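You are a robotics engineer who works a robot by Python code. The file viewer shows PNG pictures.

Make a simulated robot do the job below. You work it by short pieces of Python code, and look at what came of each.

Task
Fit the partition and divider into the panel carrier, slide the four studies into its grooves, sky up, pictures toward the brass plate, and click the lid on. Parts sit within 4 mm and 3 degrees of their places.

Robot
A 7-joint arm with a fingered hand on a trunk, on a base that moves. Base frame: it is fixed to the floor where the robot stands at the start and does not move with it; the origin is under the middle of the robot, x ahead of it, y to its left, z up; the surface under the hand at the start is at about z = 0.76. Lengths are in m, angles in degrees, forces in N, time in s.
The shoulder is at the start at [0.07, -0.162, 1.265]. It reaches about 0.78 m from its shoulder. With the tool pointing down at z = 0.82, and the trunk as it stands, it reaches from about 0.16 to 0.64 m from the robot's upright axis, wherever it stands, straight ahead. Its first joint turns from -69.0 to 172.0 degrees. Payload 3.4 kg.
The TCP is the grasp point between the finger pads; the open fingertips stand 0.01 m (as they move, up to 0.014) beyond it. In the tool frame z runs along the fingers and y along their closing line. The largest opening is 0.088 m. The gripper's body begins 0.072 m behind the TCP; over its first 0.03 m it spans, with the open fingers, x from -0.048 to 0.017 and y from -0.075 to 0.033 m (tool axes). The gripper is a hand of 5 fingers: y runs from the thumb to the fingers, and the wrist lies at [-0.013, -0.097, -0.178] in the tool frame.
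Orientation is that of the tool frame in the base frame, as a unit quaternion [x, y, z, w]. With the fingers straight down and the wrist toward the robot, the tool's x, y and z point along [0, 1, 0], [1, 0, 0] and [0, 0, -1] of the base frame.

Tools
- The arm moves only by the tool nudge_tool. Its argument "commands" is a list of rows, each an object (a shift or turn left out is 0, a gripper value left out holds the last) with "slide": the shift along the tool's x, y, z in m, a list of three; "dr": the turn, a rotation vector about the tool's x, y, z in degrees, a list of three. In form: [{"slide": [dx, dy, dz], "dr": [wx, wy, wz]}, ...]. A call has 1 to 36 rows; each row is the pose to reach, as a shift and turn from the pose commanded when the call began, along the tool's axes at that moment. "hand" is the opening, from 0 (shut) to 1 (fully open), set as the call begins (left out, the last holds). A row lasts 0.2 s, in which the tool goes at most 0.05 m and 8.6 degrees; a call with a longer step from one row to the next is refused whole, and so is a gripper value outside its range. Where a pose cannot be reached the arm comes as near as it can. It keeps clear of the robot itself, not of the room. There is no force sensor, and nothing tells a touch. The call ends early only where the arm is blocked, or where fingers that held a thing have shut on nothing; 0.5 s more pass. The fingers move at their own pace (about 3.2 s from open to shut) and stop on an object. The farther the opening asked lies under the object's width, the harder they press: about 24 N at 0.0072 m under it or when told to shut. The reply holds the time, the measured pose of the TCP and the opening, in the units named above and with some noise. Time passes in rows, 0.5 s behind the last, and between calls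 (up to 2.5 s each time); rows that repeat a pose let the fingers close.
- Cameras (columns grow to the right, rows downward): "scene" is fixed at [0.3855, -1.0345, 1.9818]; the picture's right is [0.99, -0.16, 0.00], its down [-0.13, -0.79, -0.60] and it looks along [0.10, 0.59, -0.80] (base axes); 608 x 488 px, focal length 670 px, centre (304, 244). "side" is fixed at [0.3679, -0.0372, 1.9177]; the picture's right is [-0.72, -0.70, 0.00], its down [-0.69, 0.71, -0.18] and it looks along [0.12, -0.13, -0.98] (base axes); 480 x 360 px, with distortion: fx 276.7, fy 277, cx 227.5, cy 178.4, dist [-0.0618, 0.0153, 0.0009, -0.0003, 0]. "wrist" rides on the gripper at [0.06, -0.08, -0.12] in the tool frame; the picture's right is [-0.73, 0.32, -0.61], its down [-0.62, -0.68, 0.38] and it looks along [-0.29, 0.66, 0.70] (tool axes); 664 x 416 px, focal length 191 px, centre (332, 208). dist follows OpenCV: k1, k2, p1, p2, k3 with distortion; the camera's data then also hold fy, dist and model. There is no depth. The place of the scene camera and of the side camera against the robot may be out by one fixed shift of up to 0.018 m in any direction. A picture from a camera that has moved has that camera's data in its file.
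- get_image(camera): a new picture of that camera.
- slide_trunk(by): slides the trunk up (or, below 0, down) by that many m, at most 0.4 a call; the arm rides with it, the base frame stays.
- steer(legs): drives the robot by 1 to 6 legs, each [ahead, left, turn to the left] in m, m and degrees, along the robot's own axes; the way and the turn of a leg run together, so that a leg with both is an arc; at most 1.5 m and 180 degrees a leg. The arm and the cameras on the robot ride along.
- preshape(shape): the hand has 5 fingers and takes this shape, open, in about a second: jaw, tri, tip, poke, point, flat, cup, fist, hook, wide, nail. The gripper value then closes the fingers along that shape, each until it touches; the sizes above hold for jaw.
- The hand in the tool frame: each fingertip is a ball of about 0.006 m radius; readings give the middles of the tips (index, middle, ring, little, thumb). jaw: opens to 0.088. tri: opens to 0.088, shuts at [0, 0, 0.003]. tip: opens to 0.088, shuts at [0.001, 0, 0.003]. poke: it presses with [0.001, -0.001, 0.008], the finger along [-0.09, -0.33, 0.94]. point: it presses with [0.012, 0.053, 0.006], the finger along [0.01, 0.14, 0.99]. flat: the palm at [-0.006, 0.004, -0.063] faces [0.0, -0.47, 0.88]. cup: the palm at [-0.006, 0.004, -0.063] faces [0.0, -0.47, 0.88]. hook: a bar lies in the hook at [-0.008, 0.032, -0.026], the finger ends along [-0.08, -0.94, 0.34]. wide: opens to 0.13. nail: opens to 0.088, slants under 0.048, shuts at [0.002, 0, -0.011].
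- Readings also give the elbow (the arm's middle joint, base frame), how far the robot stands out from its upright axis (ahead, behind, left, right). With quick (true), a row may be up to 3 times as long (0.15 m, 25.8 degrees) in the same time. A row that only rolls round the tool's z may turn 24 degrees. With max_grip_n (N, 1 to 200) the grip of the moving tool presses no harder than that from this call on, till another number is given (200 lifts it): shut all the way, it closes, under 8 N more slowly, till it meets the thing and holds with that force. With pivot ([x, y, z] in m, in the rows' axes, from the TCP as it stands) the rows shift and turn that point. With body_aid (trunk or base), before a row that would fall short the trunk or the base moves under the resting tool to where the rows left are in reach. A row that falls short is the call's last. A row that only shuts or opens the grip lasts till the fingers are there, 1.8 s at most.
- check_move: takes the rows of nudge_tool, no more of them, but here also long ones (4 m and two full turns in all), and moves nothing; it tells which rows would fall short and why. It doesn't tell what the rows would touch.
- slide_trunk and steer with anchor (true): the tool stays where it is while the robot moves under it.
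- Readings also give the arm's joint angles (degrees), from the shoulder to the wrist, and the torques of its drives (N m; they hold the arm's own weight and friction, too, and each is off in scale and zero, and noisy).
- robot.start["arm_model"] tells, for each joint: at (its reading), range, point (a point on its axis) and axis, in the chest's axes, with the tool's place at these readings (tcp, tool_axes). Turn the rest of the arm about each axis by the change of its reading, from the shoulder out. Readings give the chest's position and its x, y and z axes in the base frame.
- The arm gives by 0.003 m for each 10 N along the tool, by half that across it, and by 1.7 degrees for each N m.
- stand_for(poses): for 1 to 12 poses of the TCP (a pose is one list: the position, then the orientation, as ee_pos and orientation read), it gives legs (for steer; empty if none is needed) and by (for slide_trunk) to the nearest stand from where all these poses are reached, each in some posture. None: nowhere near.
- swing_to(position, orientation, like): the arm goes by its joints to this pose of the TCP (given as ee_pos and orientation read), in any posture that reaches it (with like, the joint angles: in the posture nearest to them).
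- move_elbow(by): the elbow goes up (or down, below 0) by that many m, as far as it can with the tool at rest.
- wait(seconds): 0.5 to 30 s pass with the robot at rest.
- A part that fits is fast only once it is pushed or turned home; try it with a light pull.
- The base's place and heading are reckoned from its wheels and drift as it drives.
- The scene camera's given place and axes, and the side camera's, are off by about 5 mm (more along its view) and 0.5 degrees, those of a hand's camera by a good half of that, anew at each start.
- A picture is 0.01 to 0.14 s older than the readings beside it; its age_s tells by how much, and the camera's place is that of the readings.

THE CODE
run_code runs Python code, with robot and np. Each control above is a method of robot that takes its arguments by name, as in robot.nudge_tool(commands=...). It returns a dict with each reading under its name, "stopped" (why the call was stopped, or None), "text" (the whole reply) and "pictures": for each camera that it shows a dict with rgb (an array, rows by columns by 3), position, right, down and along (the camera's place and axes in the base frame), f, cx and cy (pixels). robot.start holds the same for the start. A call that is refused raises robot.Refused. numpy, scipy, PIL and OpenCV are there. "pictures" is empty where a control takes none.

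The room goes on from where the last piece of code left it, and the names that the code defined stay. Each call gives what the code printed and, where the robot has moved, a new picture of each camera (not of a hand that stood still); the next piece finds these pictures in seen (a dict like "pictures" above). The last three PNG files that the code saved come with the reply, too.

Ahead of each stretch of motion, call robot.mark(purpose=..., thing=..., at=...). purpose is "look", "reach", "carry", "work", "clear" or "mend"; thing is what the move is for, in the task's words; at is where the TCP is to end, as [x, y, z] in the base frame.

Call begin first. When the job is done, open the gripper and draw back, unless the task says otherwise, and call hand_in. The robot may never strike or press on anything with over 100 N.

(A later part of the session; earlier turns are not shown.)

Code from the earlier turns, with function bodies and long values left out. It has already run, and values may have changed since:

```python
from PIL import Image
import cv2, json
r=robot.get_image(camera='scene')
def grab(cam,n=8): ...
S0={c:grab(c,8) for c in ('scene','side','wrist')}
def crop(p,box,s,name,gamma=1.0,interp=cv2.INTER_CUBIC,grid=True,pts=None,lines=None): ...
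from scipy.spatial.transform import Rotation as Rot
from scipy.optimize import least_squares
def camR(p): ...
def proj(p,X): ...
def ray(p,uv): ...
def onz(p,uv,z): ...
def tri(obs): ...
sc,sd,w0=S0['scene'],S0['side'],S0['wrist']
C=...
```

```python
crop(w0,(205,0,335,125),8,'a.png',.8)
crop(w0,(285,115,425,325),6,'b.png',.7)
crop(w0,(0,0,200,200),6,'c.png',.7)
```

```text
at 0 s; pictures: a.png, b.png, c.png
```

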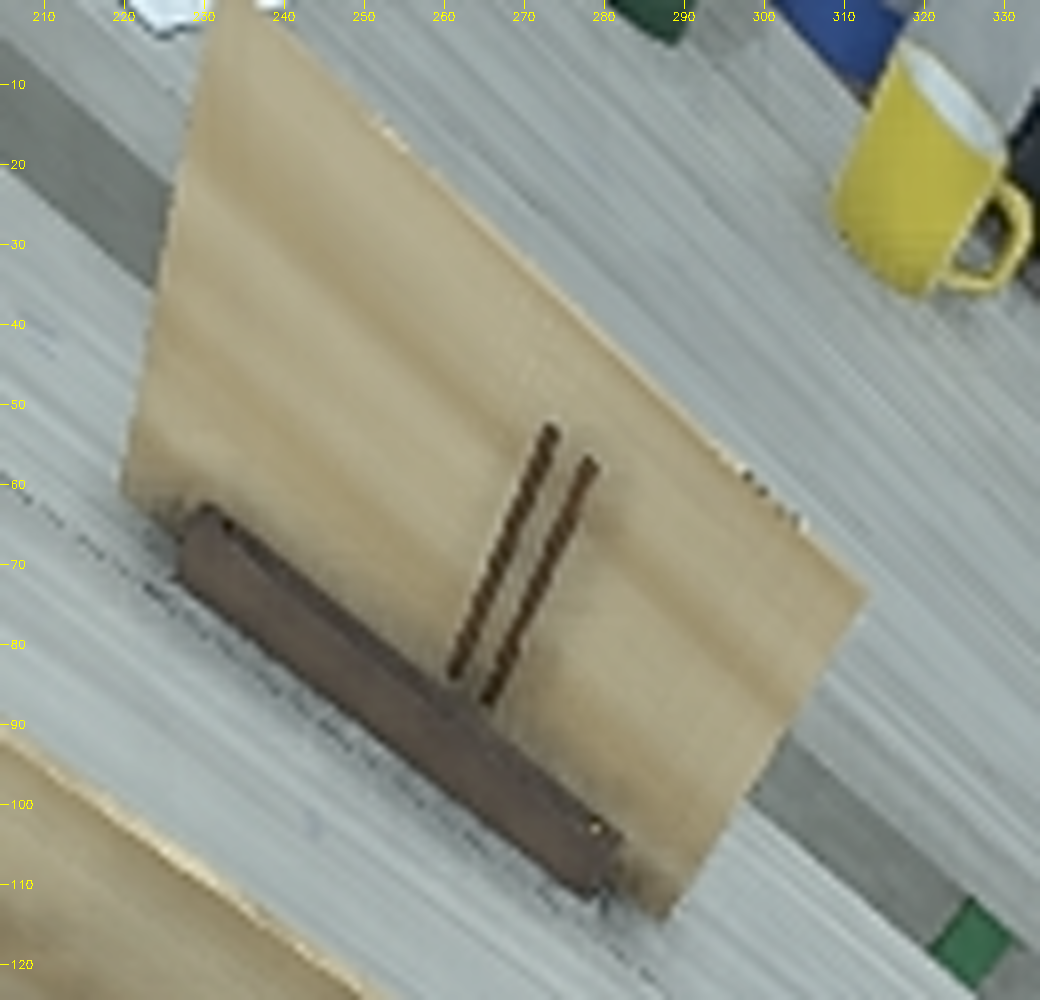

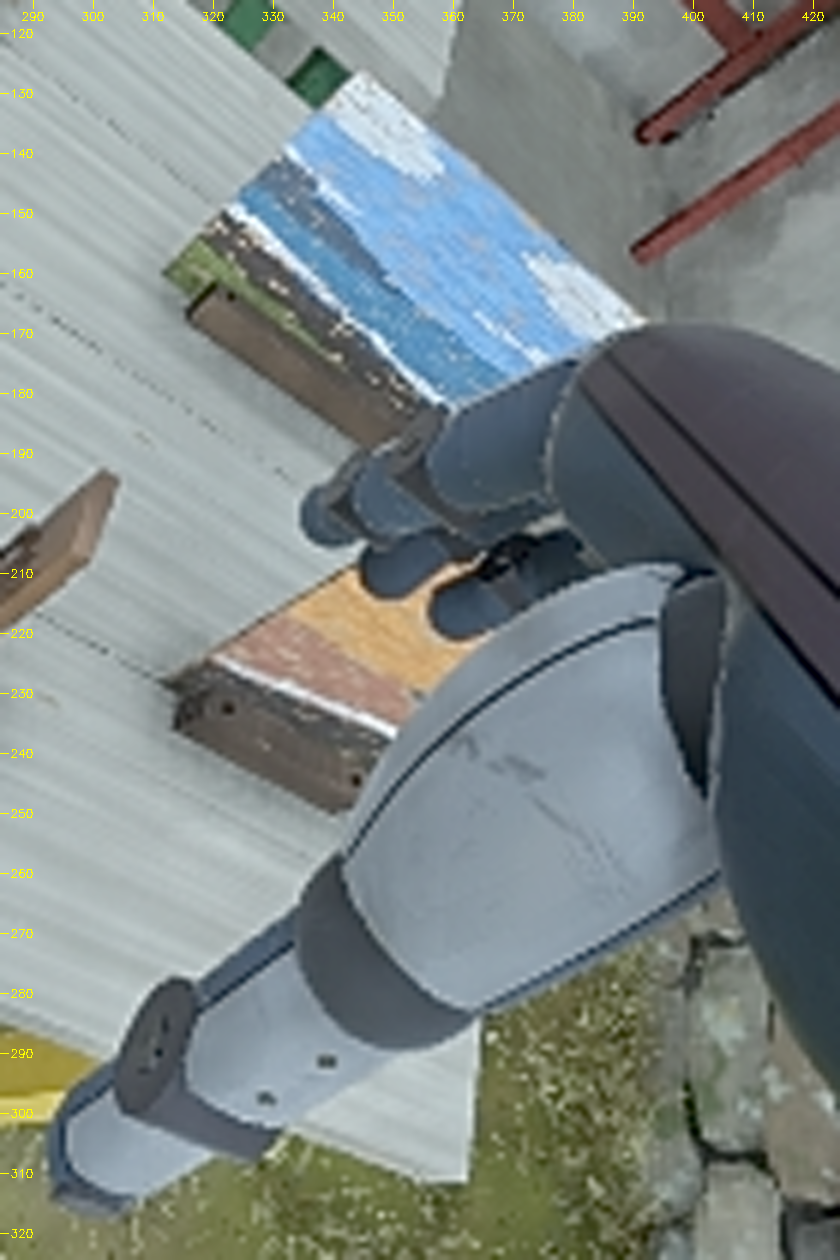

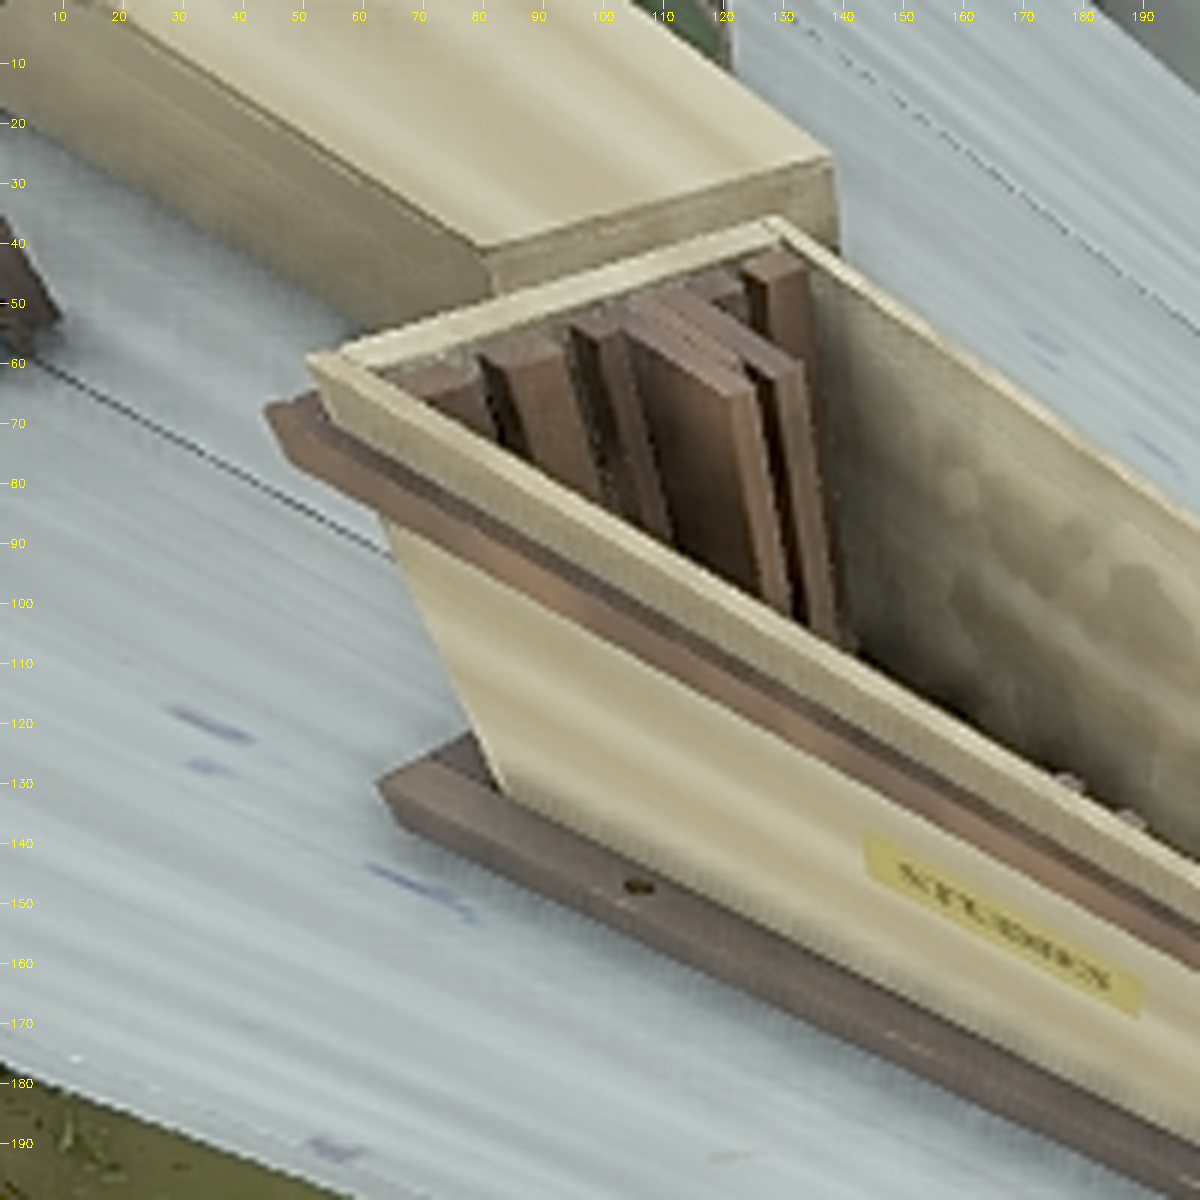

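```python
def Rz(d):
    a=np.radians(d);c,s=np.cos(a),np.sin(a);return np.array([[c,-s,0],[s,c,0],[0,0,1.]])
def rv(v): return Rot.from_rotvec(np.radians(v)).as_matrix()
# nominal hand-eye
T0=np.array(robot.start['ee_pos']);R0=Rot.from_quat(robot.start['orientation']).as_matrix()
pw=robot.start['pictures']['wrist']
print('cam in tool',R0.T@(pw['position']-T0)); print(R0.T@camR(pw))
for i in range(4):
    p=robot.get_image(camera='wrist')['pictures']['wrist'];print(p['position'],p['along'],p['right'])
PAR={};PRI={}
def par(n,v,s=None):
    PAR[n]=float(v)
    if s: PRI[n]=(float(v),s)
    elif n in PRI: del PRI[n]
for c,sp,sr in (('scene',.012,.5),('side',.012,.5),('wrist',.003,.3)):
    for a in 'xyz': par(f'{c}_t{a}',0,sp); par(f'{c}_r{a}',0,sr)
par('zt',.76,.01)
par('box_x',.428);par('box_y',-.2);par('box_a',10);par('box_hu',.058);par('box_hv',.126);par('box_h',.15)
for n,x,y,w,h,t in (('par',.74,-.17,.23,.17,.006),('blue',.67,-.53,.23,.16,.004),('ora',.46,-.58,.11,.16,.004),('grey',.62,.14,.18,.16,.004),('pur',.39,.08,.1,.16,.004)):
    par(n+'_x',x);par(n+'_y',y);par(n+'_a',10);par(n+'_w',w);par(n+'_h',h);par(n+'_t',t,.001)
par('div_x',.4);par('div_y',-.39);par('div_a',10);par('div_t',.035);par('div_w',.008,.002);par('div_h',.17)
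par('lid_x',.5);par('lid_y',.1);par('lid_a',10);par('lid_t',.13);par('lid_w',.27);par('lid_h',.06)
par('han_t',.016);par('han_w',.11);par('han_h',.09)
def obj(n,su,sv,top):
    return lambda P: np.array([P[n+'_x'],P[n+'_y'],P['zt']])+Rz(P[n+'_a'])@np.array([su*P[n+'_t']/2,sv*P[n+'_w']/2,top*P[n+'_h']])
def han(su,sv): return lambda P: np.array([P['lid_x'],P['lid_y'],P['zt']])+Rz(P['lid_a'])@np.array([su*P['han_t']/2,sv*P['han_w']/2,P['han_h']])
def B(P,u,v,z): return np.array([P['box_x'],P['box_y'],P['zt']])+Rz(P['box_a'])@np.array([u,v,z])
def boxc(su,sv): return lambda P:B(P,su*P['box_hu'],sv*P['box_hv'],P['box_h'])
VIEW={'sc':('scene',sc),'sd':('side',sd),'w0':('wrist',w0)}
def corr(kind,p,P=None,name=None):
    P=P or PAR
    q=dict(p);R=camR(p)
    t=np.array([P[f'{kind}_t{a}'] for a in 'xyz']);r=[P[f'{kind}_r{a}'] for a in 'xyz']
    q['position']=p['position']+R@t; R=R@rv(r)
    if name and f'{name}_dx' in P:
        q['position']=q['position']+np.array([P[f'{name}_d{a}'] for a in 'xyz']); R=R@rv([P[f'{name}_e{a}'] for a in 'xyz'])
    q['right'],q['down'],q['along']=R.T
    return q
def view(n,P=None): return corr(*VIEW[n],P,n)
OBS=[]
def ob(fn,s=.7,**kw):
    for v,uv in kw.items(): OBS.append((v,fn,np.array(uv,float),s))
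FREE={}
def free(n,s=.4,**kw):
    if n not in FREE:
        X,_=tri([(view(v),uv) for v,uv in kw.items()])
        for a,x in zip('xyz',X): par(f'{n}_{a}',x)
        FREE[n]=lambda P:np.array([P[f'{n}_{a}'] for a in 'xyz'])
    ob(FREE[n],s,**kw)
ob(boxc(-1,1),.5,sc=(217.2,191.5),sd=(240.7,223.6),w0=(50.5,59.1))
ob(boxc(1,1),.5,sc=(269.2,178.2),sd=(213.4,205),w0=(128.5,35.1))
ob(boxc(1,-1),.5,sc=(307.3,269.5),sd=(252,148.6),w0=(273.6,138.6))
ob(boxc(-1,-1),.5,sc=(250.5,286.2),sd=(278,166.3),w0=(249.8,177.4))
ob(obj('par',-1,1,1),sc=(396.6,139.8));ob(obj('par',1,1,1),sc=(399.5,139.2),sd=(148.4,156.9))
ob(obj('par',-1,-1,1),sc=(445.2,220.9));ob(obj('par',1,-1,1),sc=(447.5,219.8),sd=(186.4,106.4),w0=(313.5,73.6))
ob(obj('par',-1,-1,0),sc=(434.9,267.8),w0=(287.5,114.8));ob(obj('par',1,-1,0),sc=(437.5,266.9));ob(obj('par',-1,1,0),sd=(158.8,166.1),w0=(219.5,61.1))
ob(obj('blue',0,1,1),sc=(422.7,289.9),sd=(233.1,94.2),w0=(344.5,126.2));ob(obj('blue',0,-1,1),sc=(484.9,407.9),sd=(266.8,48.4));ob(obj('blue',0,-1,0),sc=(467.1,445.5));ob(obj('blue',-1,1,0),sd=(232.1,112.1),w0=(311.7,159.8))
ob(obj('ora',0,1,1),sc=(318.3,362.5));ob(obj('ora',0,-1,1),sc=(345.7,433.5),sd=(312.1,84.9));ob(obj('ora',0,-1,0),sc=(338.1,469.9));ob(obj('ora',-1,1,0),w0=(311.5,228.3))
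ob(obj('grey',0,1,1),sc=(298.8,49.2),sd=(110.8,258.2));ob(obj('grey',0,-1,1),sc=(326.8,101.5),sd=(145.5,209.7));ob(obj('grey',0,-1,0),sc=(322.3,156.7),sd=(158.3,213.5));ob(obj('grey',-1,1,0),sd=(127.8,254.7))
ob(obj('pur',0,1,1),sc=(211,99.8),sd=(187.7,273.8));ob(obj('pur',0,-1,1),1.5,sc=(222.5,130.3));ob(obj('pur',0,-1,0),sc=(231.2,182.5))
ob(obj('lid',-1,1,1),sc=(234.3,102.3),sd=(159.7,282));ob(obj('lid',1,1,1),sc=(281.5,91.3),sd=(133.1,262.5));ob(obj('lid',1,-1,1),sc=(315.8,162.5),sd=(173.3,205),w0=(138.3,25.3));ob(obj('lid',-1,-1,1),sc=(264.2,175.2),sd=(199.8,223.7),w0=(80.3,40.8));ob(obj('lid',1,-1,0),sc=(315,179.2))
ob(han(-1,1),sc=(263.7,107.7),sd=(158,256.5));ob(han(1,1),sc=(268.8,106.5),sd=(154.7,254.5));ob(han(1,-1),sc=(282.3,136.2),sd=(171.7,230.3));ob(han(-1,-1),sc=(276.3,137.5),sd=(175.2,232.7))
ob(obj('div',-1,1,1),sc=(253.7,320.3),w0=(296.5,206.6));ob(obj('div',1,1,1),sc=(271.2,317.2),w0=(301.8,192.5));ob(obj('div',1,-1,1),sc=(271.8,320.8),sd=(289.7,141.9),w0=(304.6,194.4));ob(obj('div',-1,-1,1),sc=(254.8,324.8),sd=(296.9,146.7),w0=(299.4,208.1))
free('s1',sc=(223.5,242.3),w0=(106,147.2));free('s2',sc=(245.5,307.3),w0=(212.4,200.2))
free('d1',sc=(253,358),w0=(263.9,231.9));free('d2',sc=(255.2,364.7),w0=(269.9,234.8));free('d3',sc=(268.8,365.3),w0=(277.4,227.9));free('d4',sc=(277,350.7),w0=(272.2,214.4))
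free('o1',sc=(313.5,413.7),w0=(322.5,232.5));free('o2',sc=(328.1,454.5),w0=(343.8,244.3));free('b1',sc=(416.9,347.7),w0=(323,163.8))
free('p1',sc=(396.4,196.6),w0=(233,65.1));free('p2',sc=(424.6,247.5),w0=(279,102.8))
EOBS=[]  # (view, fnA, fnB, pts Nx2, sigma)
def resid(P,obs,eobs,names):
    V={};r=[]
    for v,fn,uv,s in obs:
        if v not in V: V[v]=view(v,P)
        r.append((proj(V[v],fn(P))[0]-uv)/s)
    for v,fa,fb,pts,s in eobs:
        if v not in V: V[v]=view(v,P)
        a,b=proj(V[v],[fa(P),fb(P)]);d=(b-a)/np.linalg.norm(b-a)
        r.append((pts-a)@np.array([-d[1],d[0]])/s)
    r.append([(P[n]-PRI[n][0])/PRI[n][1] for n in names if n in PRI])
    return np.concatenate(r)
SIG={}
def solve(names=None,obs=None,eobs=None,show=True):
    names=names or list(PAR); obs=OBS if obs is None else obs; eobs=EOBS if eobs is None else eobs
    def f(x):
        P=dict(PAR);P.update(zip(names,x));return resid(P,obs,eobs,names)
    s=least_squares(f,[PAR[n] for n in names],x_scale='jac',loss='soft_l1',f_scale=2,max_nfev=25)
    PAR.update(zip(names,map(float,s.x)))
    SIG.update(zip(names,np.sqrt(np.diag(np.linalg.pinv(s.jac.T@s.jac,rcond=1e-16)))))
    if show: print('rms',np.sqrt(np.mean(s.fun**2)),'n',len(s.fun))
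    return s
def show(*pre):
    for p in pre: print(' '.join(f'{n}={PAR[n]:.4f}({SIG.get(n,0):.4f})' for n in PAR if n.startswith(p)))
import time;t=time.time();s=solve();print(time.time()-t)
show('scene','side','wrist','zt','box','par','blue','ora','grey','pur','div','lid','han','s1','s2','d1','d4','o1','o2','b1','p1','p2')
```

```text
cam in tool [ 0.0595 -0.0796 -0.1208]
[[-0.7248 -0.625  -0.2899]
 [ 0.3228 -0.6798  0.6586]
 [-0.6087  0.3837  0.6944]]
[ 0.1893 -0.3807  1.204 ] [ 0.6582 -0.2908 -0.6944] [ 0.3218 -0.7253  0.6087]
[ 0.1893 -0.3807  1.204 ] [ 0.6582 -0.2908 -0.6944] [ 0.3218 -0.7253  0.6087]
[ 0.1893 -0.3807  1.204 ] [ 0.6582 -0.2908 -0.6944] [ 0.3218 -0.7253  0.6087]
[ 0.1893 -0.3807  1.204 ] [ 0.6582 -0.2908 -0.6944] [ 0.3218 -0.7253  0.6087]
rms 0.6720509790978861 n 223
5.836880922317505
scene_tx=0.0041(0.0060) scene_rx=-0.1821(0.1832) scene_ty=0.0094(0.0050) scene_ry=-0.2619(0.2243) scene_tz=0.0027(0.0092) scene_rz=-0.0464(0.2358)
side_tx=-0.0033(0.0069) side_rx=0.1840(0.3106) side_ty=-0.0060(0.0062) side_ry=0.3409(0.3335) side_tz=0.0075(0.0072) side_rz=0.0069(0.2525)
wrist_tx=-0.0014(0.0030) wrist_rx=-0.3647(0.2250) wrist_ty=-0.0009(0.0029) wrist_ry=-0.1406(0.2123) wrist_tz=-0.0026(0.0032) wrist_rz=0.0620(0.2014)
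zt=0.7694(0.0058)
box_x=0.4283(0.0040) box_y=-0.2046(0.0038) box_a=10.0723(0.2836) box_hu=0.0574(0.0006) box_hv=0.1262(0.0012) box_h=0.1399(0.0023)
par_x=0.7758(0.0064) par_y=-0.1442(0.0048) par_a=10.2437(0.4436) par_w=0.2380(0.0026) par_h=0.1647(0.0021) par_t=0.0056(0.0009)
blue_x=0.7249(0.0059) blue_y=-0.5363(0.0041) blue_a=10.0641(0.4616) blue_w=0.2395(0.0026) blue_h=0.1716(0.0026) blue_t=0.0038(0.0010)
ora_x=0.5001(0.0045) ora_y=-0.5972(0.0041) ora_a=9.3931(0.8032) ora_w=0.1303(0.0021) ora_h=0.1746(0.0037) ora_t=0.0043(0.0010)
grey_x=0.6008(0.0056) grey_y=0.2078(0.0071) grey_a=9.0765(0.6143) grey_w=0.2013(0.0029) grey_h=0.1756(0.0028) grey_t=0.0040(0.0010)
pur_x=0.3700(0.0043) pur_y=0.1068(0.0062) pur_a=11.3847(1.2210) pur_w=0.1031(0.0034) pur_h=0.1742(0.0037) pur_t=0.0040(0.0010)
div_x=0.4074(0.0039) div_y=-0.4311(0.0033) div_a=7.9652(1.7899) div_t=0.0323(0.0010) div_w=0.0072(0.0009) div_h=0.1626(0.0027)
lid_x=0.4980(0.0049) lid_y=0.1575(0.0065) lid_a=9.7275(0.3429) lid_t=0.1259(0.0017) lid_w=0.2648(0.0030) lid_h=0.0552(0.0019)
han_t=0.0143(0.0015) han_w=0.1081(0.0020) han_h=0.0868(0.0023)
s1_x=0.3478(0.0039) s1_y=-0.1282(0.0047) s1_z=0.7803(0.0063)
s2_x=0.3786(0.0039) s2_y=-0.3046(0.0036) s2_z=0.7810(0.0058)
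d1_x=0.3814(0.0039) d1_y=-0.4280(0.0035) d1_z=0.7915(0.0055)
d4_x=0.4298(0.0041) d4_y=-0.4197(0.0035) d4_z=0.7918(0.0055)
o1_x=0.4792(0.0044) o1_y=-0.5594(0.0039) o1_z=0.7920(0.0055)
o2_x=0.4926(0.0046) o2_y=-0.6384(0.0043) o2_z=0.7916(0.0055)
b1_x=0.7033(0.0058) b1_y=-0.4558(0.0041) b1_z=0.7908(0.0058)
p1_x=0.7562(0.0064) p1_y=-0.0672(0.0055) p1_z=0.7908(0.0061)
p2_x=0.7820(0.0065) p2_y=-0.2210(0.0047) p2_z=0.7911(0.0060)
at 0 s; pictures: none, as the robot has not moved
```

```python
def loc(X,n='box',P=None):
    P=P or PAR
    return Rz(P[n+'_a']).T@(np.array(X)-[P[n+'_x'],P[n+'_y'],P['zt']])
def onplane(p,uv,X0,nrm):
    d=ray(p,uv);return p['position']+d*((X0-p['position'])@nrm)/(d@nrm)
def px(X,Y,x0,y0,s): return ((X+.5)/s-.5+x0,(Y+.5)/s-.5+y0)
W=view('w0');SC=view('sc');SD=view('sd')
ztop=PAR['zt']+PAR['box_h'];U=Rz(PAR['box_a'])[:,0];Vv=Rz(PAR['box_a'])[:,1]
print('inner corners',loc(onz(W,px(213,292,35,25,8),ztop)),loc(onz(W,px(758,116,35,25,8),ztop)),loc(onz(W,px(848,209,150,110,7),ztop)),loc(onz(W,px(692,446,150,110,7),ztop)))
print('mid post corner tri',[ (loc(a),b) for a,b in [tri([(W,px(688,332,35,25,8)),(SC,px(248,157,205,170,6))]),tri([(W,px(792,285,35,25,8)),(SC,px(308,143,205,170,6))]),tri([(W,px(683,263,150,110,7)),(SC,px(410,581,205,170,6))]),tri([(W,px(719,220,150,110,7)),(SC,px(474,562,205,170,6))])]])
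for dz in (.004,.006):
  print(dz)
  for nm,X,Y in (('p0 back',350,308),('p1 front',400,292),('p1 back',468,268),('p2 front',516,252),('p2 back',550,240),('m front',688,332),('m g0',724,318),('m g1',755,305),('m back',792,285),('p3 back',712,186),('p4 front',744,175),('p4 back',795,155),('p1 root',358,270),('p2 root',479,231),('p4 root',708,155),('m g root',704,275)):
    print(nm,loc(onz(W,px(X,Y,35,25,8),ztop-dz)))
  for nm,X,Y in (('g1',710,396),('g2',743,344),('g3',709,247),('g4',812,239),('rib1',192,134),('rib2',264,176)):
    print(nm,loc(onz(W,px(X,Y,150,110,7),ztop-dz)))
X0=obj('par',-1,0,0)(PAR)-U*.002
for a in ((551,427),(589,461),(452,680),(486,704)): print('par rib',loc(onplane(W,px(*a,205,0,8),X0,U),'par'))
for a in ((343,425),(364,458),(313,646),(334,682)): print('par rib',loc(onplane(SC,px(*a,370,130,7),X0,U),'par'))
print('floor',loc(onplane(SC,px(274,396,205,170,6),B(PAR,0,.093,0),Vv)),loc(onplane(SC,px(330,380,205,170,6),B(PAR,0,.093,0),Vv)))
X0=obj('div',0,-1,0)(PAR)-Vv*.005
for a in ((340,987),(382,985),(365,975)): print('div rib',loc(onplane(SC,px(*a,205,170,6),X0,Vv),'div'))
def Rtool(yaw): return Rz(yaw)@np.array([[0,1,0],[1,0,0],[0,0,-1.]]).T
def pose(p,R): return list(map(float,p))+list(map(float,Rot.from_matrix(R).as_quat()))
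for n in ('par','blue','ora','grey','pur','lid','box'):
    print(n,robot.stand_for(poses=[pose([PAR[n+'_x'],PAR[n+'_y'],z],Rtool(10)) for z in (.92,1.0,1.1)])['text'])
for y in (100,-80):
    print('div',y,robot.stand_for(poses=[pose([x,yy,z],Rtool(y)) for x,yy in ((.407,-.431),(.39,-.22)) for z in (.92,1.0,1.1)])['text'])
```

```text
inner corners [-0.0515  0.121   0.1399] [0.0511 0.1212 0.1399] [ 0.0501 -0.1216  0.1399] [-0.0524 -0.1218  0.1399]
mid post corner tri [(array([-0.0026,  0.0957,  0.1371]), [array([-0.3, -0.4]), array([0. , 0.2])]), (array([0.0187, 0.0937, 0.1397]), [array([0.1, 0.2]), array([-0. , -0.1])]), (array([-0.0034, -0.0962,  0.1399]), [array([0. , 0.2]), array([ 0. , -0.2])]), (array([ 0.0181, -0.0963,  0.1394]), [array([-0.1, -0.2]), array([-0.1,  0.2])])]
0.004
p0 back [-0.0373  0.1165  0.1359]
p1 front [-0.029   0.1163  0.1359]
p1 back [-0.0168  0.1164  0.1359]
p2 front [-0.008   0.1163  0.1359]
p2 back [-0.0014  0.1164  0.1359]
m front [-0.0019  0.0961  0.1359]
m g0 [0.0058 0.096  0.1359]
m g1 [0.0129 0.0961 0.1359]
m back [0.0225 0.0968 0.1359]
p3 back [0.0323 0.1161 0.1359]
p4 front [0.0396 0.1161 0.1359]
p4 back [0.0524 0.1165 0.1359]
p1 root [-0.0297  0.1211  0.1359]
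p2 root [-0.0085  0.121   0.1359]
p4 root [0.0385 0.1211 0.1359]
m g root [0.0121 0.1034 0.1359]
g1 [-0.0329 -0.1187  0.1359]
g2 [-0.012  -0.1183  0.1359]
g3 [ 0.0105 -0.0982  0.1359]
g4 [ 0.0354 -0.118   0.1359]
rib1 [-0.0462 -0.0053  0.1359]
rib2 [-0.0459 -0.0197  0.1359]
0.006
p0 back [-0.0357  0.1181  0.1339]
p1 front [-0.0274  0.118   0.1339]
p1 back [-0.0152  0.118   0.1339]
p2 front [-0.0063  0.118   0.1339]
p2 back [0.0004 0.118  0.1339]
m front [-0.0001  0.0976  0.1339]
m g0 [0.0077 0.0975 0.1339]
m g1 [0.0147 0.0976 0.1339]
m back [0.0245 0.0983 0.1339]
p3 back [0.0343 0.1178 0.1339]
p4 front [0.0417 0.1178 0.1339]
p4 back [0.0545 0.1181 0.1339]
p1 root [-0.0281  0.1228  0.1339]
p2 root [-0.0068  0.1227  0.1339]
p4 root [0.0406 0.1227 0.1339]
m g root [0.0139 0.1049 0.1339]
g1 [-0.0313 -0.1187  0.1339]
g2 [-0.0103 -0.1183  0.1339]
g3 [ 0.0124 -0.098   0.1339]
g4 [ 0.0374 -0.1179  0.1339]
rib1 [-0.0447 -0.0044  0.1339]
rib2 [-0.0444 -0.0189  0.1339]
par rib [-0.0048 -0.0061  0.1332]
par rib [-0.0048 -0.0208  0.1334]
par rib [-0.0048 -0.0081  0.0299]
par rib [-0.0048 -0.0222  0.0312]
par rib [-0.0048 -0.0046  0.1334]
par rib [-0.0048 -0.0193  0.1342]
par rib [-0.0048 -0.013   0.0361]
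par rib [-0.0049 -0.0287  0.0365]
floor [-0.0033  0.093   0.0039] [0.0187 0.093  0.0044]
div rib [-0.0067 -0.0088  0.1339]
div rib [ 0.0062 -0.0084  0.1275]
div rib [ 0.0013 -0.0085  0.1365]
par legs: [[0.225, -0.075, 0.0]]
by: 0.0
blue legs: [[0.225, -0.15, 0.0]]
by: 0.0
ora legs: [[0.075, -0.15, 0.0]]
by: 0.0
grey legs: [[0.075, 0.0, 0.0], [0.0, 0.0, 15.0]]
by: -0.1
pur legs: []
by: 0.0
lid legs: []
by: -0.1
box legs: []
by: 0.0
div 100 legs: [[0.075, -0.075, 0.0]]
by: 0.0
div -80 legs: []
by: 0.0
at 0 s; pictures: scene, wrist, side
```

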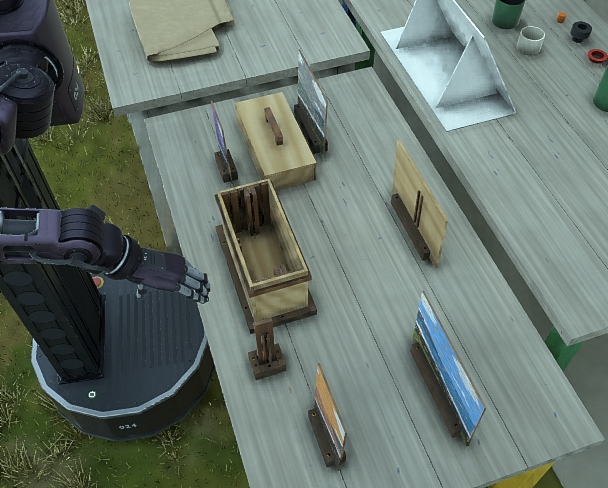

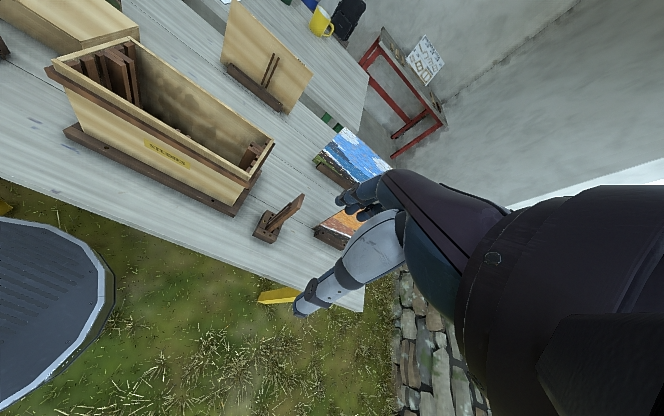

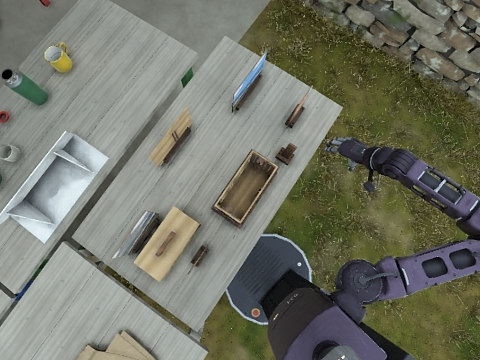

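```python
AM=robot.start['arm_model']
q0=np.array(AM['at']);LIM=np.array(AM['range']);JP=np.array(AM['point']);JA=np.array(AM['axis']);JA/=np.linalg.norm(JA,axis=1)[:,None]
TC=np.array(AM['tcp']);TA=np.array(AM['tool_axes']).T
KK=[np.array([[0,-a[2],a[1]],[a[2],0,-a[0]],[-a[1],a[0],0]]) for a in JA]
def fk(q):
    R=np.eye(3);t=np.zeros(3);ps=[];ax=[]
    for i in range(7):
        ps.append(R@JP[i]+t);ax.append(R@JA[i])
        a=np.radians(q[i]-q0[i]);Ri=np.eye(3)+np.sin(a)*KK[i]+(1-np.cos(a))*KK[i]@KK[i]
        t=t+R@(JP[i]-Ri@JP[i]);R=R@Ri
    return R@TC+t,R@TA,np.array(ps),np.array(ax)
def ik(p,R,q,it=60,null=True):
    q=np.array(q,float);mid=LIM.mean(1);half=(LIM[:,1]-LIM[:,0])/2
    for k in range(it):
        P_,R_,ps,ax=fk(q)
        e=np.r_[p-P_,.2*cv2.Rodrigues(R@R_.T)[0].ravel()]
        J=np.r_[np.cross(ax,P_-ps).T,.2*ax.T]
        Jp=J.T@np.linalg.inv(J@J.T+1e-4*np.eye(6))
        dq=Jp@e
        if null and k<it-8: dq+=(np.eye(7)-Jp@J)@(-.3*((q-mid)/half)**5)
        dq=np.degrees(dq);m=np.abs(dq).max()
        if m>20:dq*=20/m
        q=np.clip(q+dq,LIM[:,0],LIM[:,1])
        if not null and np.linalg.norm(e)<1e-4: break
    return q,np.linalg.norm(e)
def ikw(p,R,base,zc,q=q0,**k):
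    Rb=Rz(base[2]);return ik(Rb.T@(np.array(p)-[base[0],base[1],zc]),Rb.T@R,q,**k)
def marg(q): return np.minimum(q-LIM[:,0],LIM[:,1]-q).min()
zt=PAR['zt']
for nm,uv in (('front left',(143,118)),('front mid',(246,487)),('back left',(373,68)),('back right',(604,441))): print(nm,onz(SC,uv,zt))
for nm,uv in (('front right',(343,107)),('front left',(196,331)),('back right',(226,36)),('back left',(73,236))): print(nm,onz(SD,uv,zt))
print('base button',tri([(SC,(97,282)),(SD,(256,313))]),'white',tri([(SC,(92,394)),(SD,(299,264))]))
print('col foot',onz(SC,(100,378),.3),onz(SD,(290,268),.3))
T={'par':([.776,-.144],10,(.92,1.0)),'box':([.416,-.207],10,(.925,1.1)),'div':([.407,-.431],100,(.92,1.1)),'divb':([.398,-.222],100,(.925,1.1)),'div-':([.407,-.431],-80,(.92,1.1)),'divb-':([.398,-.222],-80,(.925,1.1)),'blue':([.725,-.536],10,(.925,1.0)),'ora':([.5,-.597],10,(.925,1.05)),'grey':([.6,.208],10,(.925,1.05)),'pur':([.37,.107],10,(.925,1.1)),'lid':([.498,.157],10,(.85,1.02))}
for base,zc in (((0,0,0),1.265),((.15,-.1,0),1.265),((.15,-.2,0),1.265),((.15,.1,0),1.265),((.1,-.25,30),1.265),((.05,-.2,0),1.265)):
    print(base,zc)
    for n,(xy,yaw,zs) in T.items():
        o=[ikw(xy+[z],Rtool(yaw),base,zc) for z in zs]
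        print('  ',n,[(np.round(q).astype(int).tolist(),round(e,3),round(marg(q))) for q,e in o])
crop(sc,(0,0,230,450),3,'a.png',.6)
crop(sd,(200,110,480,360),4,'b.png',.6)
crop(w0,(0,150,420,416),3,'c.png',.6)
```

```text
126], np.float64(0.024), 0), ([118, 71, -129, 61, 138, -81, -113], np.float64(0.089), 0)]
   divb [([57, 65, -79, 97, 112, -63, -82], np.float64(0.0), 18), ([95, 71, -93, 106, 126, -76, -69], np.float64(0.0), 5)]
   div- [([71, 74, -102, 105, 43, -81, 126], np.float64(0.006), 0), ([129, 80, -128, 117, 62, -81, 112], np.float64(0.108), 0)]
   divb- [([101, 32, -142, 119, 66, -81, 172], np.float64(0.005), 0), ([137, 31, -147, 129, 92, -81, 158], np.float64(0.0), 0)]
   blue [([63, 40, -61, 22, 103, -47, -48], np.float64(0.165), 20), ([71, 42, -63, 22, 97, -54, -44], np.float64(0.141), 20)]
   ora [([59, 52, -33, 8, 93, -62, -74], np.float64(0.032), 6), ([78, 59, -53, 12, 96, -70, -65], np.float64(0.003), 10)]
   grey [([68, -23, -81, 18, 37, -50, 50], np.float64(0.062), 0), ([86, -18, -93, 42, 58, -64, 59], np.float64(0.0), 5)]
   pur [([88, -2, -124, 116, 37, -80, 125], np.float64(0.0), 1), ([124, 0, -114, 126, 69, -68, 123], np.float64(0.0), 13)]
   lid [([56, -3, -92, 70, 21, -68, 78], np.float64(0.0), 13), ([96, -3, -110, 90, 56, -68, 95], np.float64(0.0), 13)]
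(0.15, -0.1, 0) 1.265
   par [([66, 22, -82, 71, 42, -54, 50], np.float64(0.0), 27), ([80, 25, -91, 79, 53, -58, 54], np.float64(0.0), 23)]
   box [([7, 53, -62, 144, -4, -81, 65], np.float64(0.045), 0), ([122, 70, -115, 144, 58, -81, 99], np.float64(0.213), 0)]
   div [([41, 93, -79, 109, 124, -56, -108], np.float64(0.0), 25), ([33, 111, -46, 119, 140, -73, -99], np.float64(0.0), 8)]
   divb [([42, 70, -79, 136, 79, -48, -44], np.float64(0.0), 8), ([81, 77, -77, 144, 112, -62, -33], np.float64(0.031), 0)]
   div- [([61, 80, -107, 144, 31, -81, 155], np.float64(0.107), 0), ([-3, 135, -15, 144, 71, -74, 154], np.float64(0.098), 0)]
   divb- [([86, 14, -132, 144, 65, -81, 172], np.float64(0.184), 0), ([163, -15, -141, 144, 127, -39, 172], np.float64(0.07), 0)]
   blue [([53, 56, -56, 52, 89, -44, -26], np.float64(0.0), 37), ([63, 62, -63, 61, 89, -50, -18], np.float64(0.0), 31)]
   ora [([62, 97, -101, 91, 130, -19, -50], np.float64(0.0), 34), ([71, 107, -85, 99, 110, -41, -27], np.float64(0.0), 40)]
   grey [([63, -23, -94, 50, 29, -74, 81], np.float64(0.093), 0), ([93, -23, -102, 61, 61, -75, 89], np.float64(0.072), 0)]
   pur [([89, -23, -125, 111, 53, -81, 149], np.float64(0.08), 0), ([138, -23, -97, 120, 87, -71, 142], np.float64(0.046), 0)]
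   lid [([50, -20, -103, 75, 16, -81, 95], np.float64(0.02), 0), ([101, -23, -110, 94, 63, -79, 118], np.float64(0.029), 0)]
(0.15, -0.2, 0) 1.265
   par [([68, 6, -85, 59, 39, -56, 55], np.float64(0.0), 25), ([81, 9, -93, 68, 52, -60, 60], np.float64(0.0), 21)]
   box [([92, -5, -145, 144, 24, -81, 157], np.float64(0.063), 0), ([134, 11, -114, 144, 65, -73, 145], np.float64(0.13), 0)]
   div [([38, 86, -75, 124, 106, -48, -80], np.float64(0.0), 20), ([52, 98, -52, 136, 127, -70, -68], np.float64(0.0), 8)]
   divb [([50, 49, -88, 137, 61, -53, -16], np.float64(0.0), 7), ([91, 51, -87, 144, 94, -54, -1], np.float64(0.037), 0)]
   div- [([86, 44, -139, 144, 46, -81, 172], np.float64(0.123), 0), ([149, 38, -147, 144, 93, -81, 172], np.float64(0.109), 0)]
   divb- [([109, -23, -140, 126, 99, -60, 172], np.float64(0.138), 0), ([159, -21, -125, 135, 142, -53, 172], np.float64(0.001), 0)]
   blue [([55, 58, -68, 75, 70, -40, 8], np.float64(0.0), 41), ([65, 62, -71, 82, 73, -49, 11], np.float64(0.0), 32)]
   ora [([35, 98, -78, 113, 48, -14, 37], np.float64(0.0), 31), ([54, 110, -72, 122, 86, -32, 7], np.float64(0.0), 22)]
   grey [([61, -23, -91, 23, 26, -69, 76], np.float64(0.242), 0), ([86, -23, -96, 33, 55, -76, 78], np.float64(0.235), 0)]
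   pur [([77, -23, -120, 89, 50, -81, 133], np.float64(0.152), 0), ([134, -23, -95, 97, 90, -75, 130], np.float64(0.145), 0)]
   lid [([35, -23, -86, 46, -4, -78, 79], np.float64(0.197), 0), ([90, -23, -104, 69, 58, -81, 104], np.float64(0.164), 0)]
(0.15, 0.1, 0) 1.265
   par [([60, 43, -72, 68, 60, -44, 19], np.float64(0.0), 37), ([71, 48, -77, 76, 65, -52, 23], np.float64(0.0), 29)]
   box [([30, 102, -88, 138, -10, -30, 90], np.float64(0.0), 6), ([66, 126, -73, 144, 79, -42, 25], np.float64(0.052), 0)]
   div [([43, 83, -79, 51, 133, -81, -145], np.float64(0.042), 0), ([-14, 116, -35, 63, 161, -81, -148], np.float64(0.073), 0)]
   divb [([42, 94, -81, 112, 123, -54, -106], np.float64(0.0), 27), ([36, 112, -49, 122, 139, -72, -98], np.float64(0.0), 9)]
   div- [([38, 101, -86, 114, 33, -59, 128], np.float64(0.0), 22), ([28, 127, -56, 124, 64, -58, 108], np.float64(0.0), 20)]
   divb- [([63, 79, -110, 144, 31, -81, 157], np.float64(0.105), 0), ([-2, 136, -15, 144, 72, -74, 156], np.float64(0.119), 0)]
   blue [([63, 49, -53, 7, 110, -58, -72], np.float64(0.111), 5), ([74, 51, -53, 7, 100, -65, -67], np.float64(0.092), 5)]
   ora [([23, 70, -10, 25, 107, -67, -79], np.float64(0.055), 14), ([79, 71, -20, 2, 68, -81, -86], np.float64(0.023), 0)]
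   grey [([81, 6, -113, 102, 36, -74, 104], np.float64(0.0), 7), ([107, 4, -115, 111, 59, -68, 108], np.float64(0.0), 13)]
   pur [([-41, -8, -40, 144, -35, -76, 4], np.float64(0.025), 0), ([-4, 147, 64, 144, 86, -41, 138], np.float64(0.307), 0)]
   lid [([55, 17, -108, 116, 10, -81, 101], np.float64(0.039), 0), ([111, 2, -124, 136, 49, -76, 135], np.float64(0.0), 5)]
(0.1, -0.25, 30) 1.265
   par [([66, 38, -81, 68, 41, -56, 64], np.float64(0.0), 25), ([80, 42, -91, 76, 51, -62, 66], np.float64(0.0), 19)]
   box [([86, 27, -142, 144, 22, -81, 155], np.float64(0.086), 0), ([139, 35, -131, 144, 68, -80, 147], np.float64(0.154), 0)]
   div [([58, 110, -113, 127, 125, -28, -97], np.float64(0.0), 17), ([71, 132, -80, 138, 132, -64, -76], np.float64(0.0), 6)]
   divb [([36, 74, -77, 141, 51, -40, 0], np.float64(0.0), 3), ([71, 83, -66, 144, 93, -57, 1], np.float64(0.069), 0)]
   div- [([46, 78, -98, 144, 40, -81, 172], np.float64(0.134), 0), ([1, 142, -17, 144, 91, -73, 172], np.float64(0.146), 0)]
   divb- [([106, 3, -147, 130, 97, -61, 172], np.float64(0.163), 0), ([154, -10, -147, 139, 145, -50, 172], np.float64(0.025), 0)]
   blue [([38, 90, -73, 80, 81, -20, 21], np.float64(0.0), 57), ([48, 97, -72, 87, 85, -31, 18], np.float64(0.0), 50)]
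   ora [([73, 126, -124, 114, 34, -9, 52], np.float64(0.0), 21), ([56, 139, -96, 123, 97, -16, 0], np.float64(0.0), 8)]
   grey [([71, -23, -89, 6, 39, -56, 73], np.float64(0.074), 0), ([85, -22, -86, 22, 47, -73, 72], np.float64(0.121), 1)]
   pur [([90, -22, -124, 85, 64, -81, 137], np.float64(0.001), 0), ([125, -20, -117, 94, 93, -74, 129], np.float64(0.0), 3)]
   lid [([58, -20, -88, 36, 22, -71, 92], np.float64(0.0), 3), ([97, -15, -116, 65, 70, -76, 107], np.float64(0.0), 5)]
(0.05, -0.2, 0) 1.265
   par [([72, -7, -104, 22, 73, -37, 35], np.float64(0.059), 16), ([79, -8, -88, 22, 65, -47, 29], np.float64(0.032), 15)]
   box [([82, 24, -123, 132, 23, -81, 115], np.float64(0.012), 0), ([123, 23, -119, 144, 59, -71, 118], np.float64(0.0), 0)]
   div [([51, 71, -76, 105, 111, -60, -82], np.float64(0.0), 21), ([91, 79, -88, 115, 125, -76, -67], np.float64(0.0), 5)]
   divb [([59, 44, -86, 117, 82, -52, -35], np.float64(0.0), 27), ([90, 47, -87, 127, 106, -58, -25], np.float64(0.0), 17)]
   div- [([99, 36, -143, 128, 61, -81, 172], np.float64(0.035), 0), ([140, 35, -147, 139, 90, -81, 164], np.float64(0.012), 0)]
   divb- [([108, -17, -144, 110, 101, -64, 172], np.float64(0.064), 0), ([141, -10, -133, 120, 126, -69, 169], np.float64(0.0), 3)]
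   blue [([69, 25, -51, 12, 80, -45, -38], np.float64(0.001), 10), ([72, 38, -64, 38, 79, -52, -16], np.float64(0.0), 29)]
   ora [([43, 82, -70, 96, 73, -27, 11], np.float64(0.0), 48), ([55, 90, -63, 105, 84, -46, 7], np.float64(0.0), 35)]
   grey [([67, -23, -85, 2, 30, -55, 63], np.float64(0.321), 0), ([86, -23, -78, 2, 47, -60, 50], np.float64(0.394), 0)]
   pur [([72, -23, -113, 77, 42, -81, 111], np.float64(0.091), 0), ([117, -23, -101, 86, 79, -78, 113], np.float64(0.093), 0)]
   lid [([49, -23, -87, 17, 12, -58, 75], np.float64(0.197), 0), ([82, -23, -97, 47, 50, -77, 83], np.float64(0.179), 0)]
at 0 s; pictures: a.png, b.png, c.png
```

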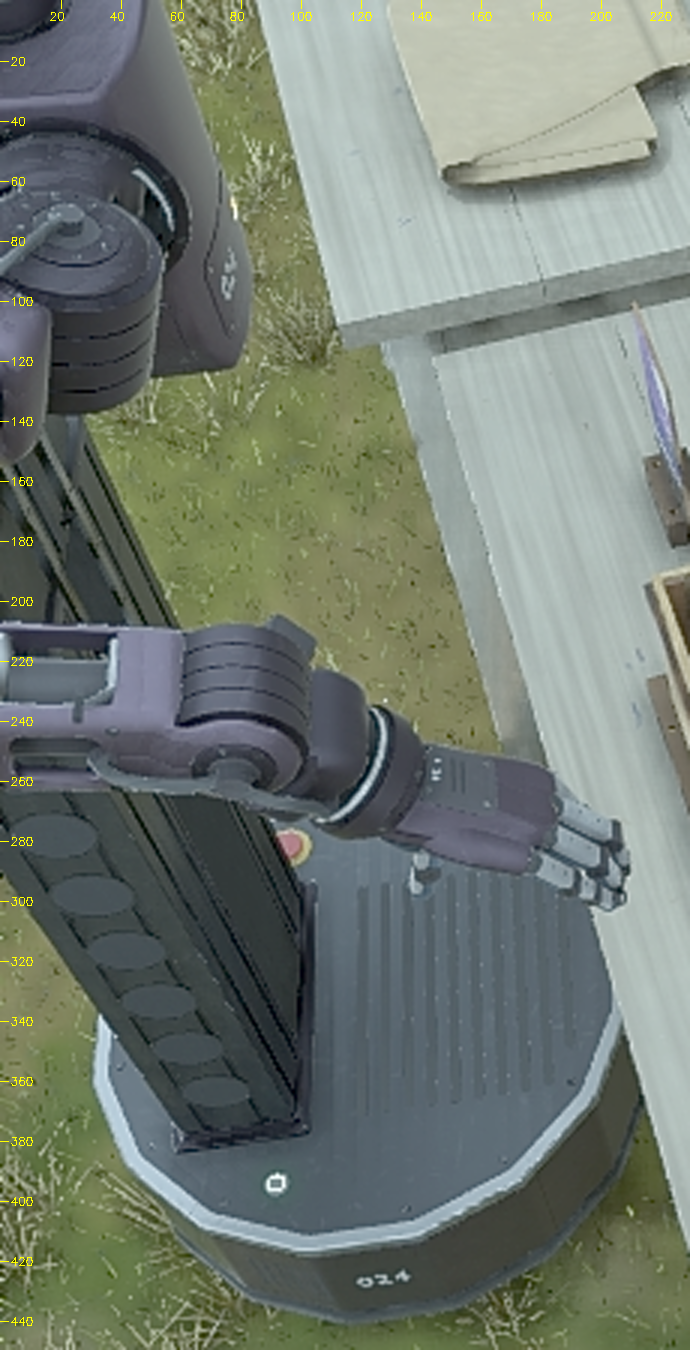

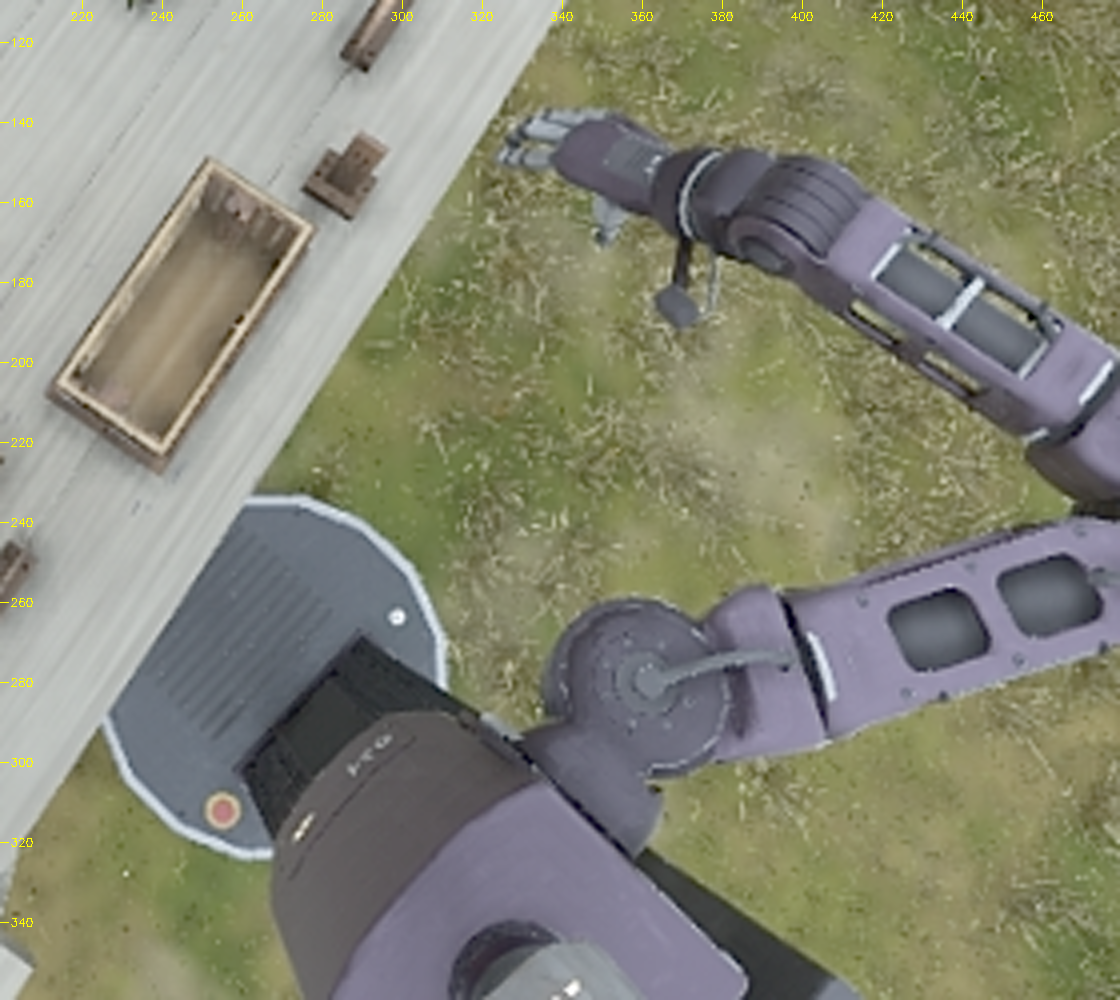

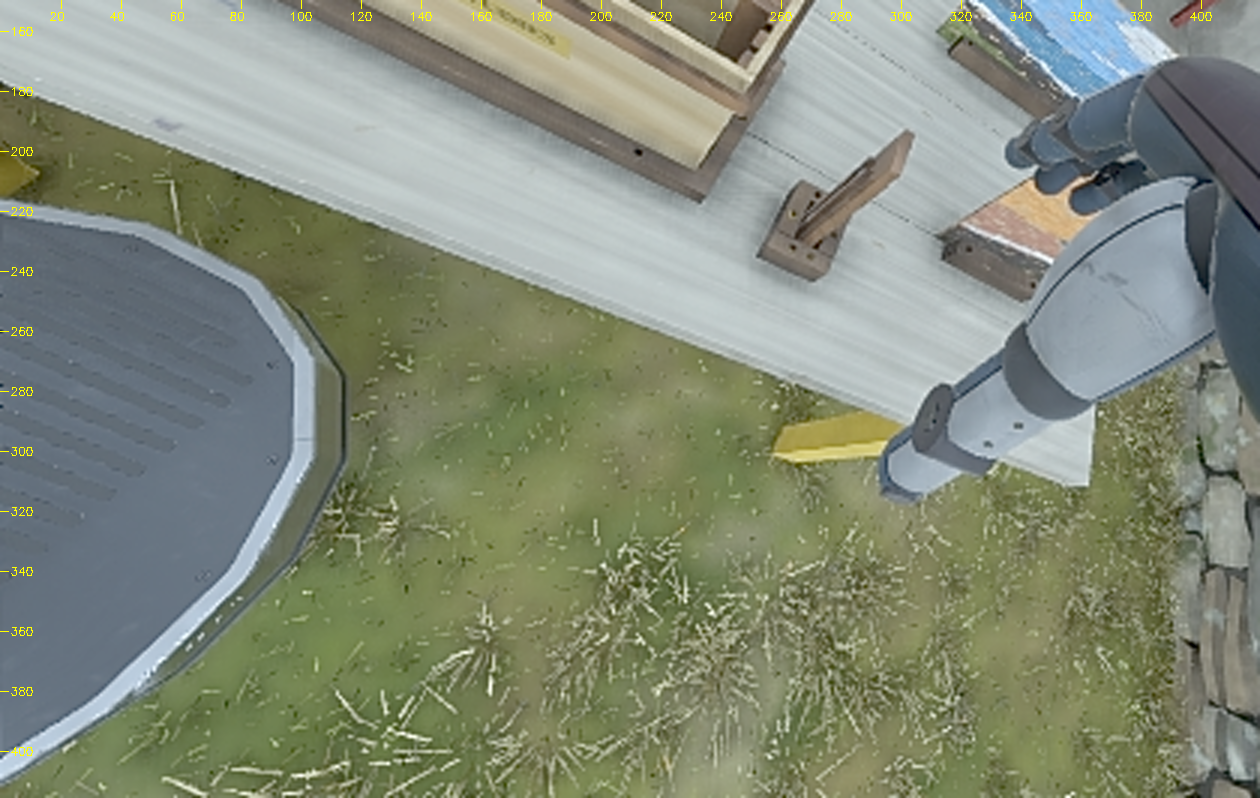

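```python
for nm,uv in (('front left',(143,118)),('front mid',(246,487)),('back left',(373,68)),('back right',(604,441)),('other table',(113,107))): print(nm,onz(SC,uv,zt))
for nm,uv in (('front right',(343,107)),('front left',(196,331))): print(nm,onz(SD,uv,zt))
print('leg r',onz(W,(258,301),0),'leg l',onz(W,(13,207),0),'grey leg',onz(SC,(170,250),0))
print('base button',tri([(SC,(97,282)),(SD,(255.3,311.9))]),'white',tri([(SC,(91.7,394)),(SD,(299,263.8))]))
print('chest front',tri([(SC,(76,92)),(SD,(292,298))]))
T={'par':([.776,-.144],10,(.92,1.0)),'box':([.395,-.21],10,(.925,1.1)),'div':([.407,-.431],100,(.92,1.0)),'divb':([.398,-.222],100,(.925,1.09)),'blue':([.725,-.536],10,(.925,1.0)),'ora':([.5,-.597],10,(.925,1.05)),'grey':([.6,.208],10,(.925,1.05)),'pur':([.37,.107],10,(.925,1.1)),'lid':([.498,.157],10,(.85,1.02))}
def ok(n,base,zc):
    xy,yaw,zs=T[n];m=99
    for z in zs:
        q,e=ikw(xy+[z],Rtool(yaw),base,zc,q=[65,70,-80,100,70,-50,20 if yaw<50 else -60],it=30)
        if e>.002: return -1
        m=min(m,marg(q))
    return m
t=time.time()
for hd in (0,10):
 for bx in (0,.05,.1,.13):
  for by in (-.15,-.08,0,.08,.15):
    print(hd,bx,by,' '.join(f'{n}:{m:.0f}' for n in T for m in [ok(n,(bx,by,hd),1.24)] if m>=0))
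print(time.time()-t)
```

```text
front left [0.1741 0.3181 0.7694]
front mid [ 0.341  -0.6655  0.7694]
back left [0.8103 0.4207 0.7694]
back right [ 0.9989 -0.6855  0.7694]
other table [0.0962 0.3734 0.7694]
front right [ 0.368  -0.7884  0.7694]
front left [0.1822 0.3211 0.7694]
leg r [ 0.3954 -0.7207  0.    ] leg l [0.2694 0.2715 0.    ] grey leg [0.1251 0.4638 0.    ]
base button (array([-0.0678,  0.1762,  0.2642]), [array([-1.1, -0. ]), array([-0.4, -0.4])]) white (array([-0.0723, -0.1913,  0.259 ]), [array([-0.7,  0. ]), array([-0.2, -0.2])])
chest front (array([ 0.1244, -0.0321,  1.1585]), [array([0.7, 0.1]), array([0.4, 0.4])])
0 0 -0.15 box:1 div:5 divb:16 ora:27
0 0 -0.08 box:0 divb:11 ora:23 pur:3 lid:3
0 0 0 box:3 divb:3 pur:2 lid:11
0 0 0.08 box:11 grey:16 lid:11
0 0 0.15 box:22 grey:17 lid:13
0 0.05 -0.15 div:7 divb:17 ora:31
0 0.05 -0.08 divb:12 ora:27 pur:0 lid:5
0 0.05 0 divb:4 ora:15 grey:9 pur:0 lid:5
0 0.05 0.08 box:2 grey:14 lid:5
0 0.05 0.15 box:14 grey:15 lid:6
0 0.1 -0.15 par:23 div:11 divb:5 blue:29 ora:36
0 0.1 -0.08 par:24 div:4 divb:8 ora:31 lid:0
0 0.1 0 par:26 divb:5 ora:21 grey:10
0 0.1 0.08 par:28 grey:11
0 0.1 0.15 par:29 box:7 grey:11
0 0.13 -0.15 par:21 div:15 blue:30 ora:35
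0 0.13 -0.08 par:22 div:8 divb:1 blue:27 ora:33
0 0.13 0 par:25 divb:7 ora:16 grey:8
0 0.13 0.08 par:27 divb:3 grey:9
0 0.13 0.15 par:29 box:4 divb:0 grey:8
10 0 -0.15 div:7 divb:15 ora:33 pur:3
10 0 -0.08 divb:9 ora:28 pur:3 lid:10
10 0 0 divb:0 grey:14 pur:0 lid:8
10 0 0.08 box:8 grey:15 lid:9
10 0 0.15 box:20 grey:16 lid:10
10 0.05 -0.15 par:26 div:13 divb:11 blue:16 ora:38 pur:1 lid:3
10 0.05 -0.08 par:26 div:6 divb:11 ora:22 grey:4 pur:0 lid:4
10 0.05 0 par:28 divb:5 ora:19 grey:13 lid:3
10 0.05 0.08 par:29 box:0 divb:2 grey:12 lid:2
10 0.05 0.15 box:13 grey:13 lid:4
10 0.1 -0.15 par:21 div:18 blue:31 ora:32 lid:1
10 0.1 -0.08 par:23 div:10 divb:3 blue:22 ora:30 grey:9 lid:0
10 0.1 0 par:26 div:1 divb:12 grey:9
10 0.1 0.08 par:28 divb:6 grey:9
10 0.1 0.15 par:30 box:8 divb:0 grey:8
10 0.13 -0.15 par:19 div:19 blue:34 ora:26
10 0.13 -0.08 par:21 div:12 blue:30 ora:27 grey:7
10 0.13 0 par:24 div:2 divb:7 ora:9 grey:8
10 0.13 0.08 par:28 divb:7 grey:7
10 0.13 0.15 par:30 box:4 divb:1 grey:6
2.59979510307312
at 0 s; pictures: none, as the robot has not moved
```

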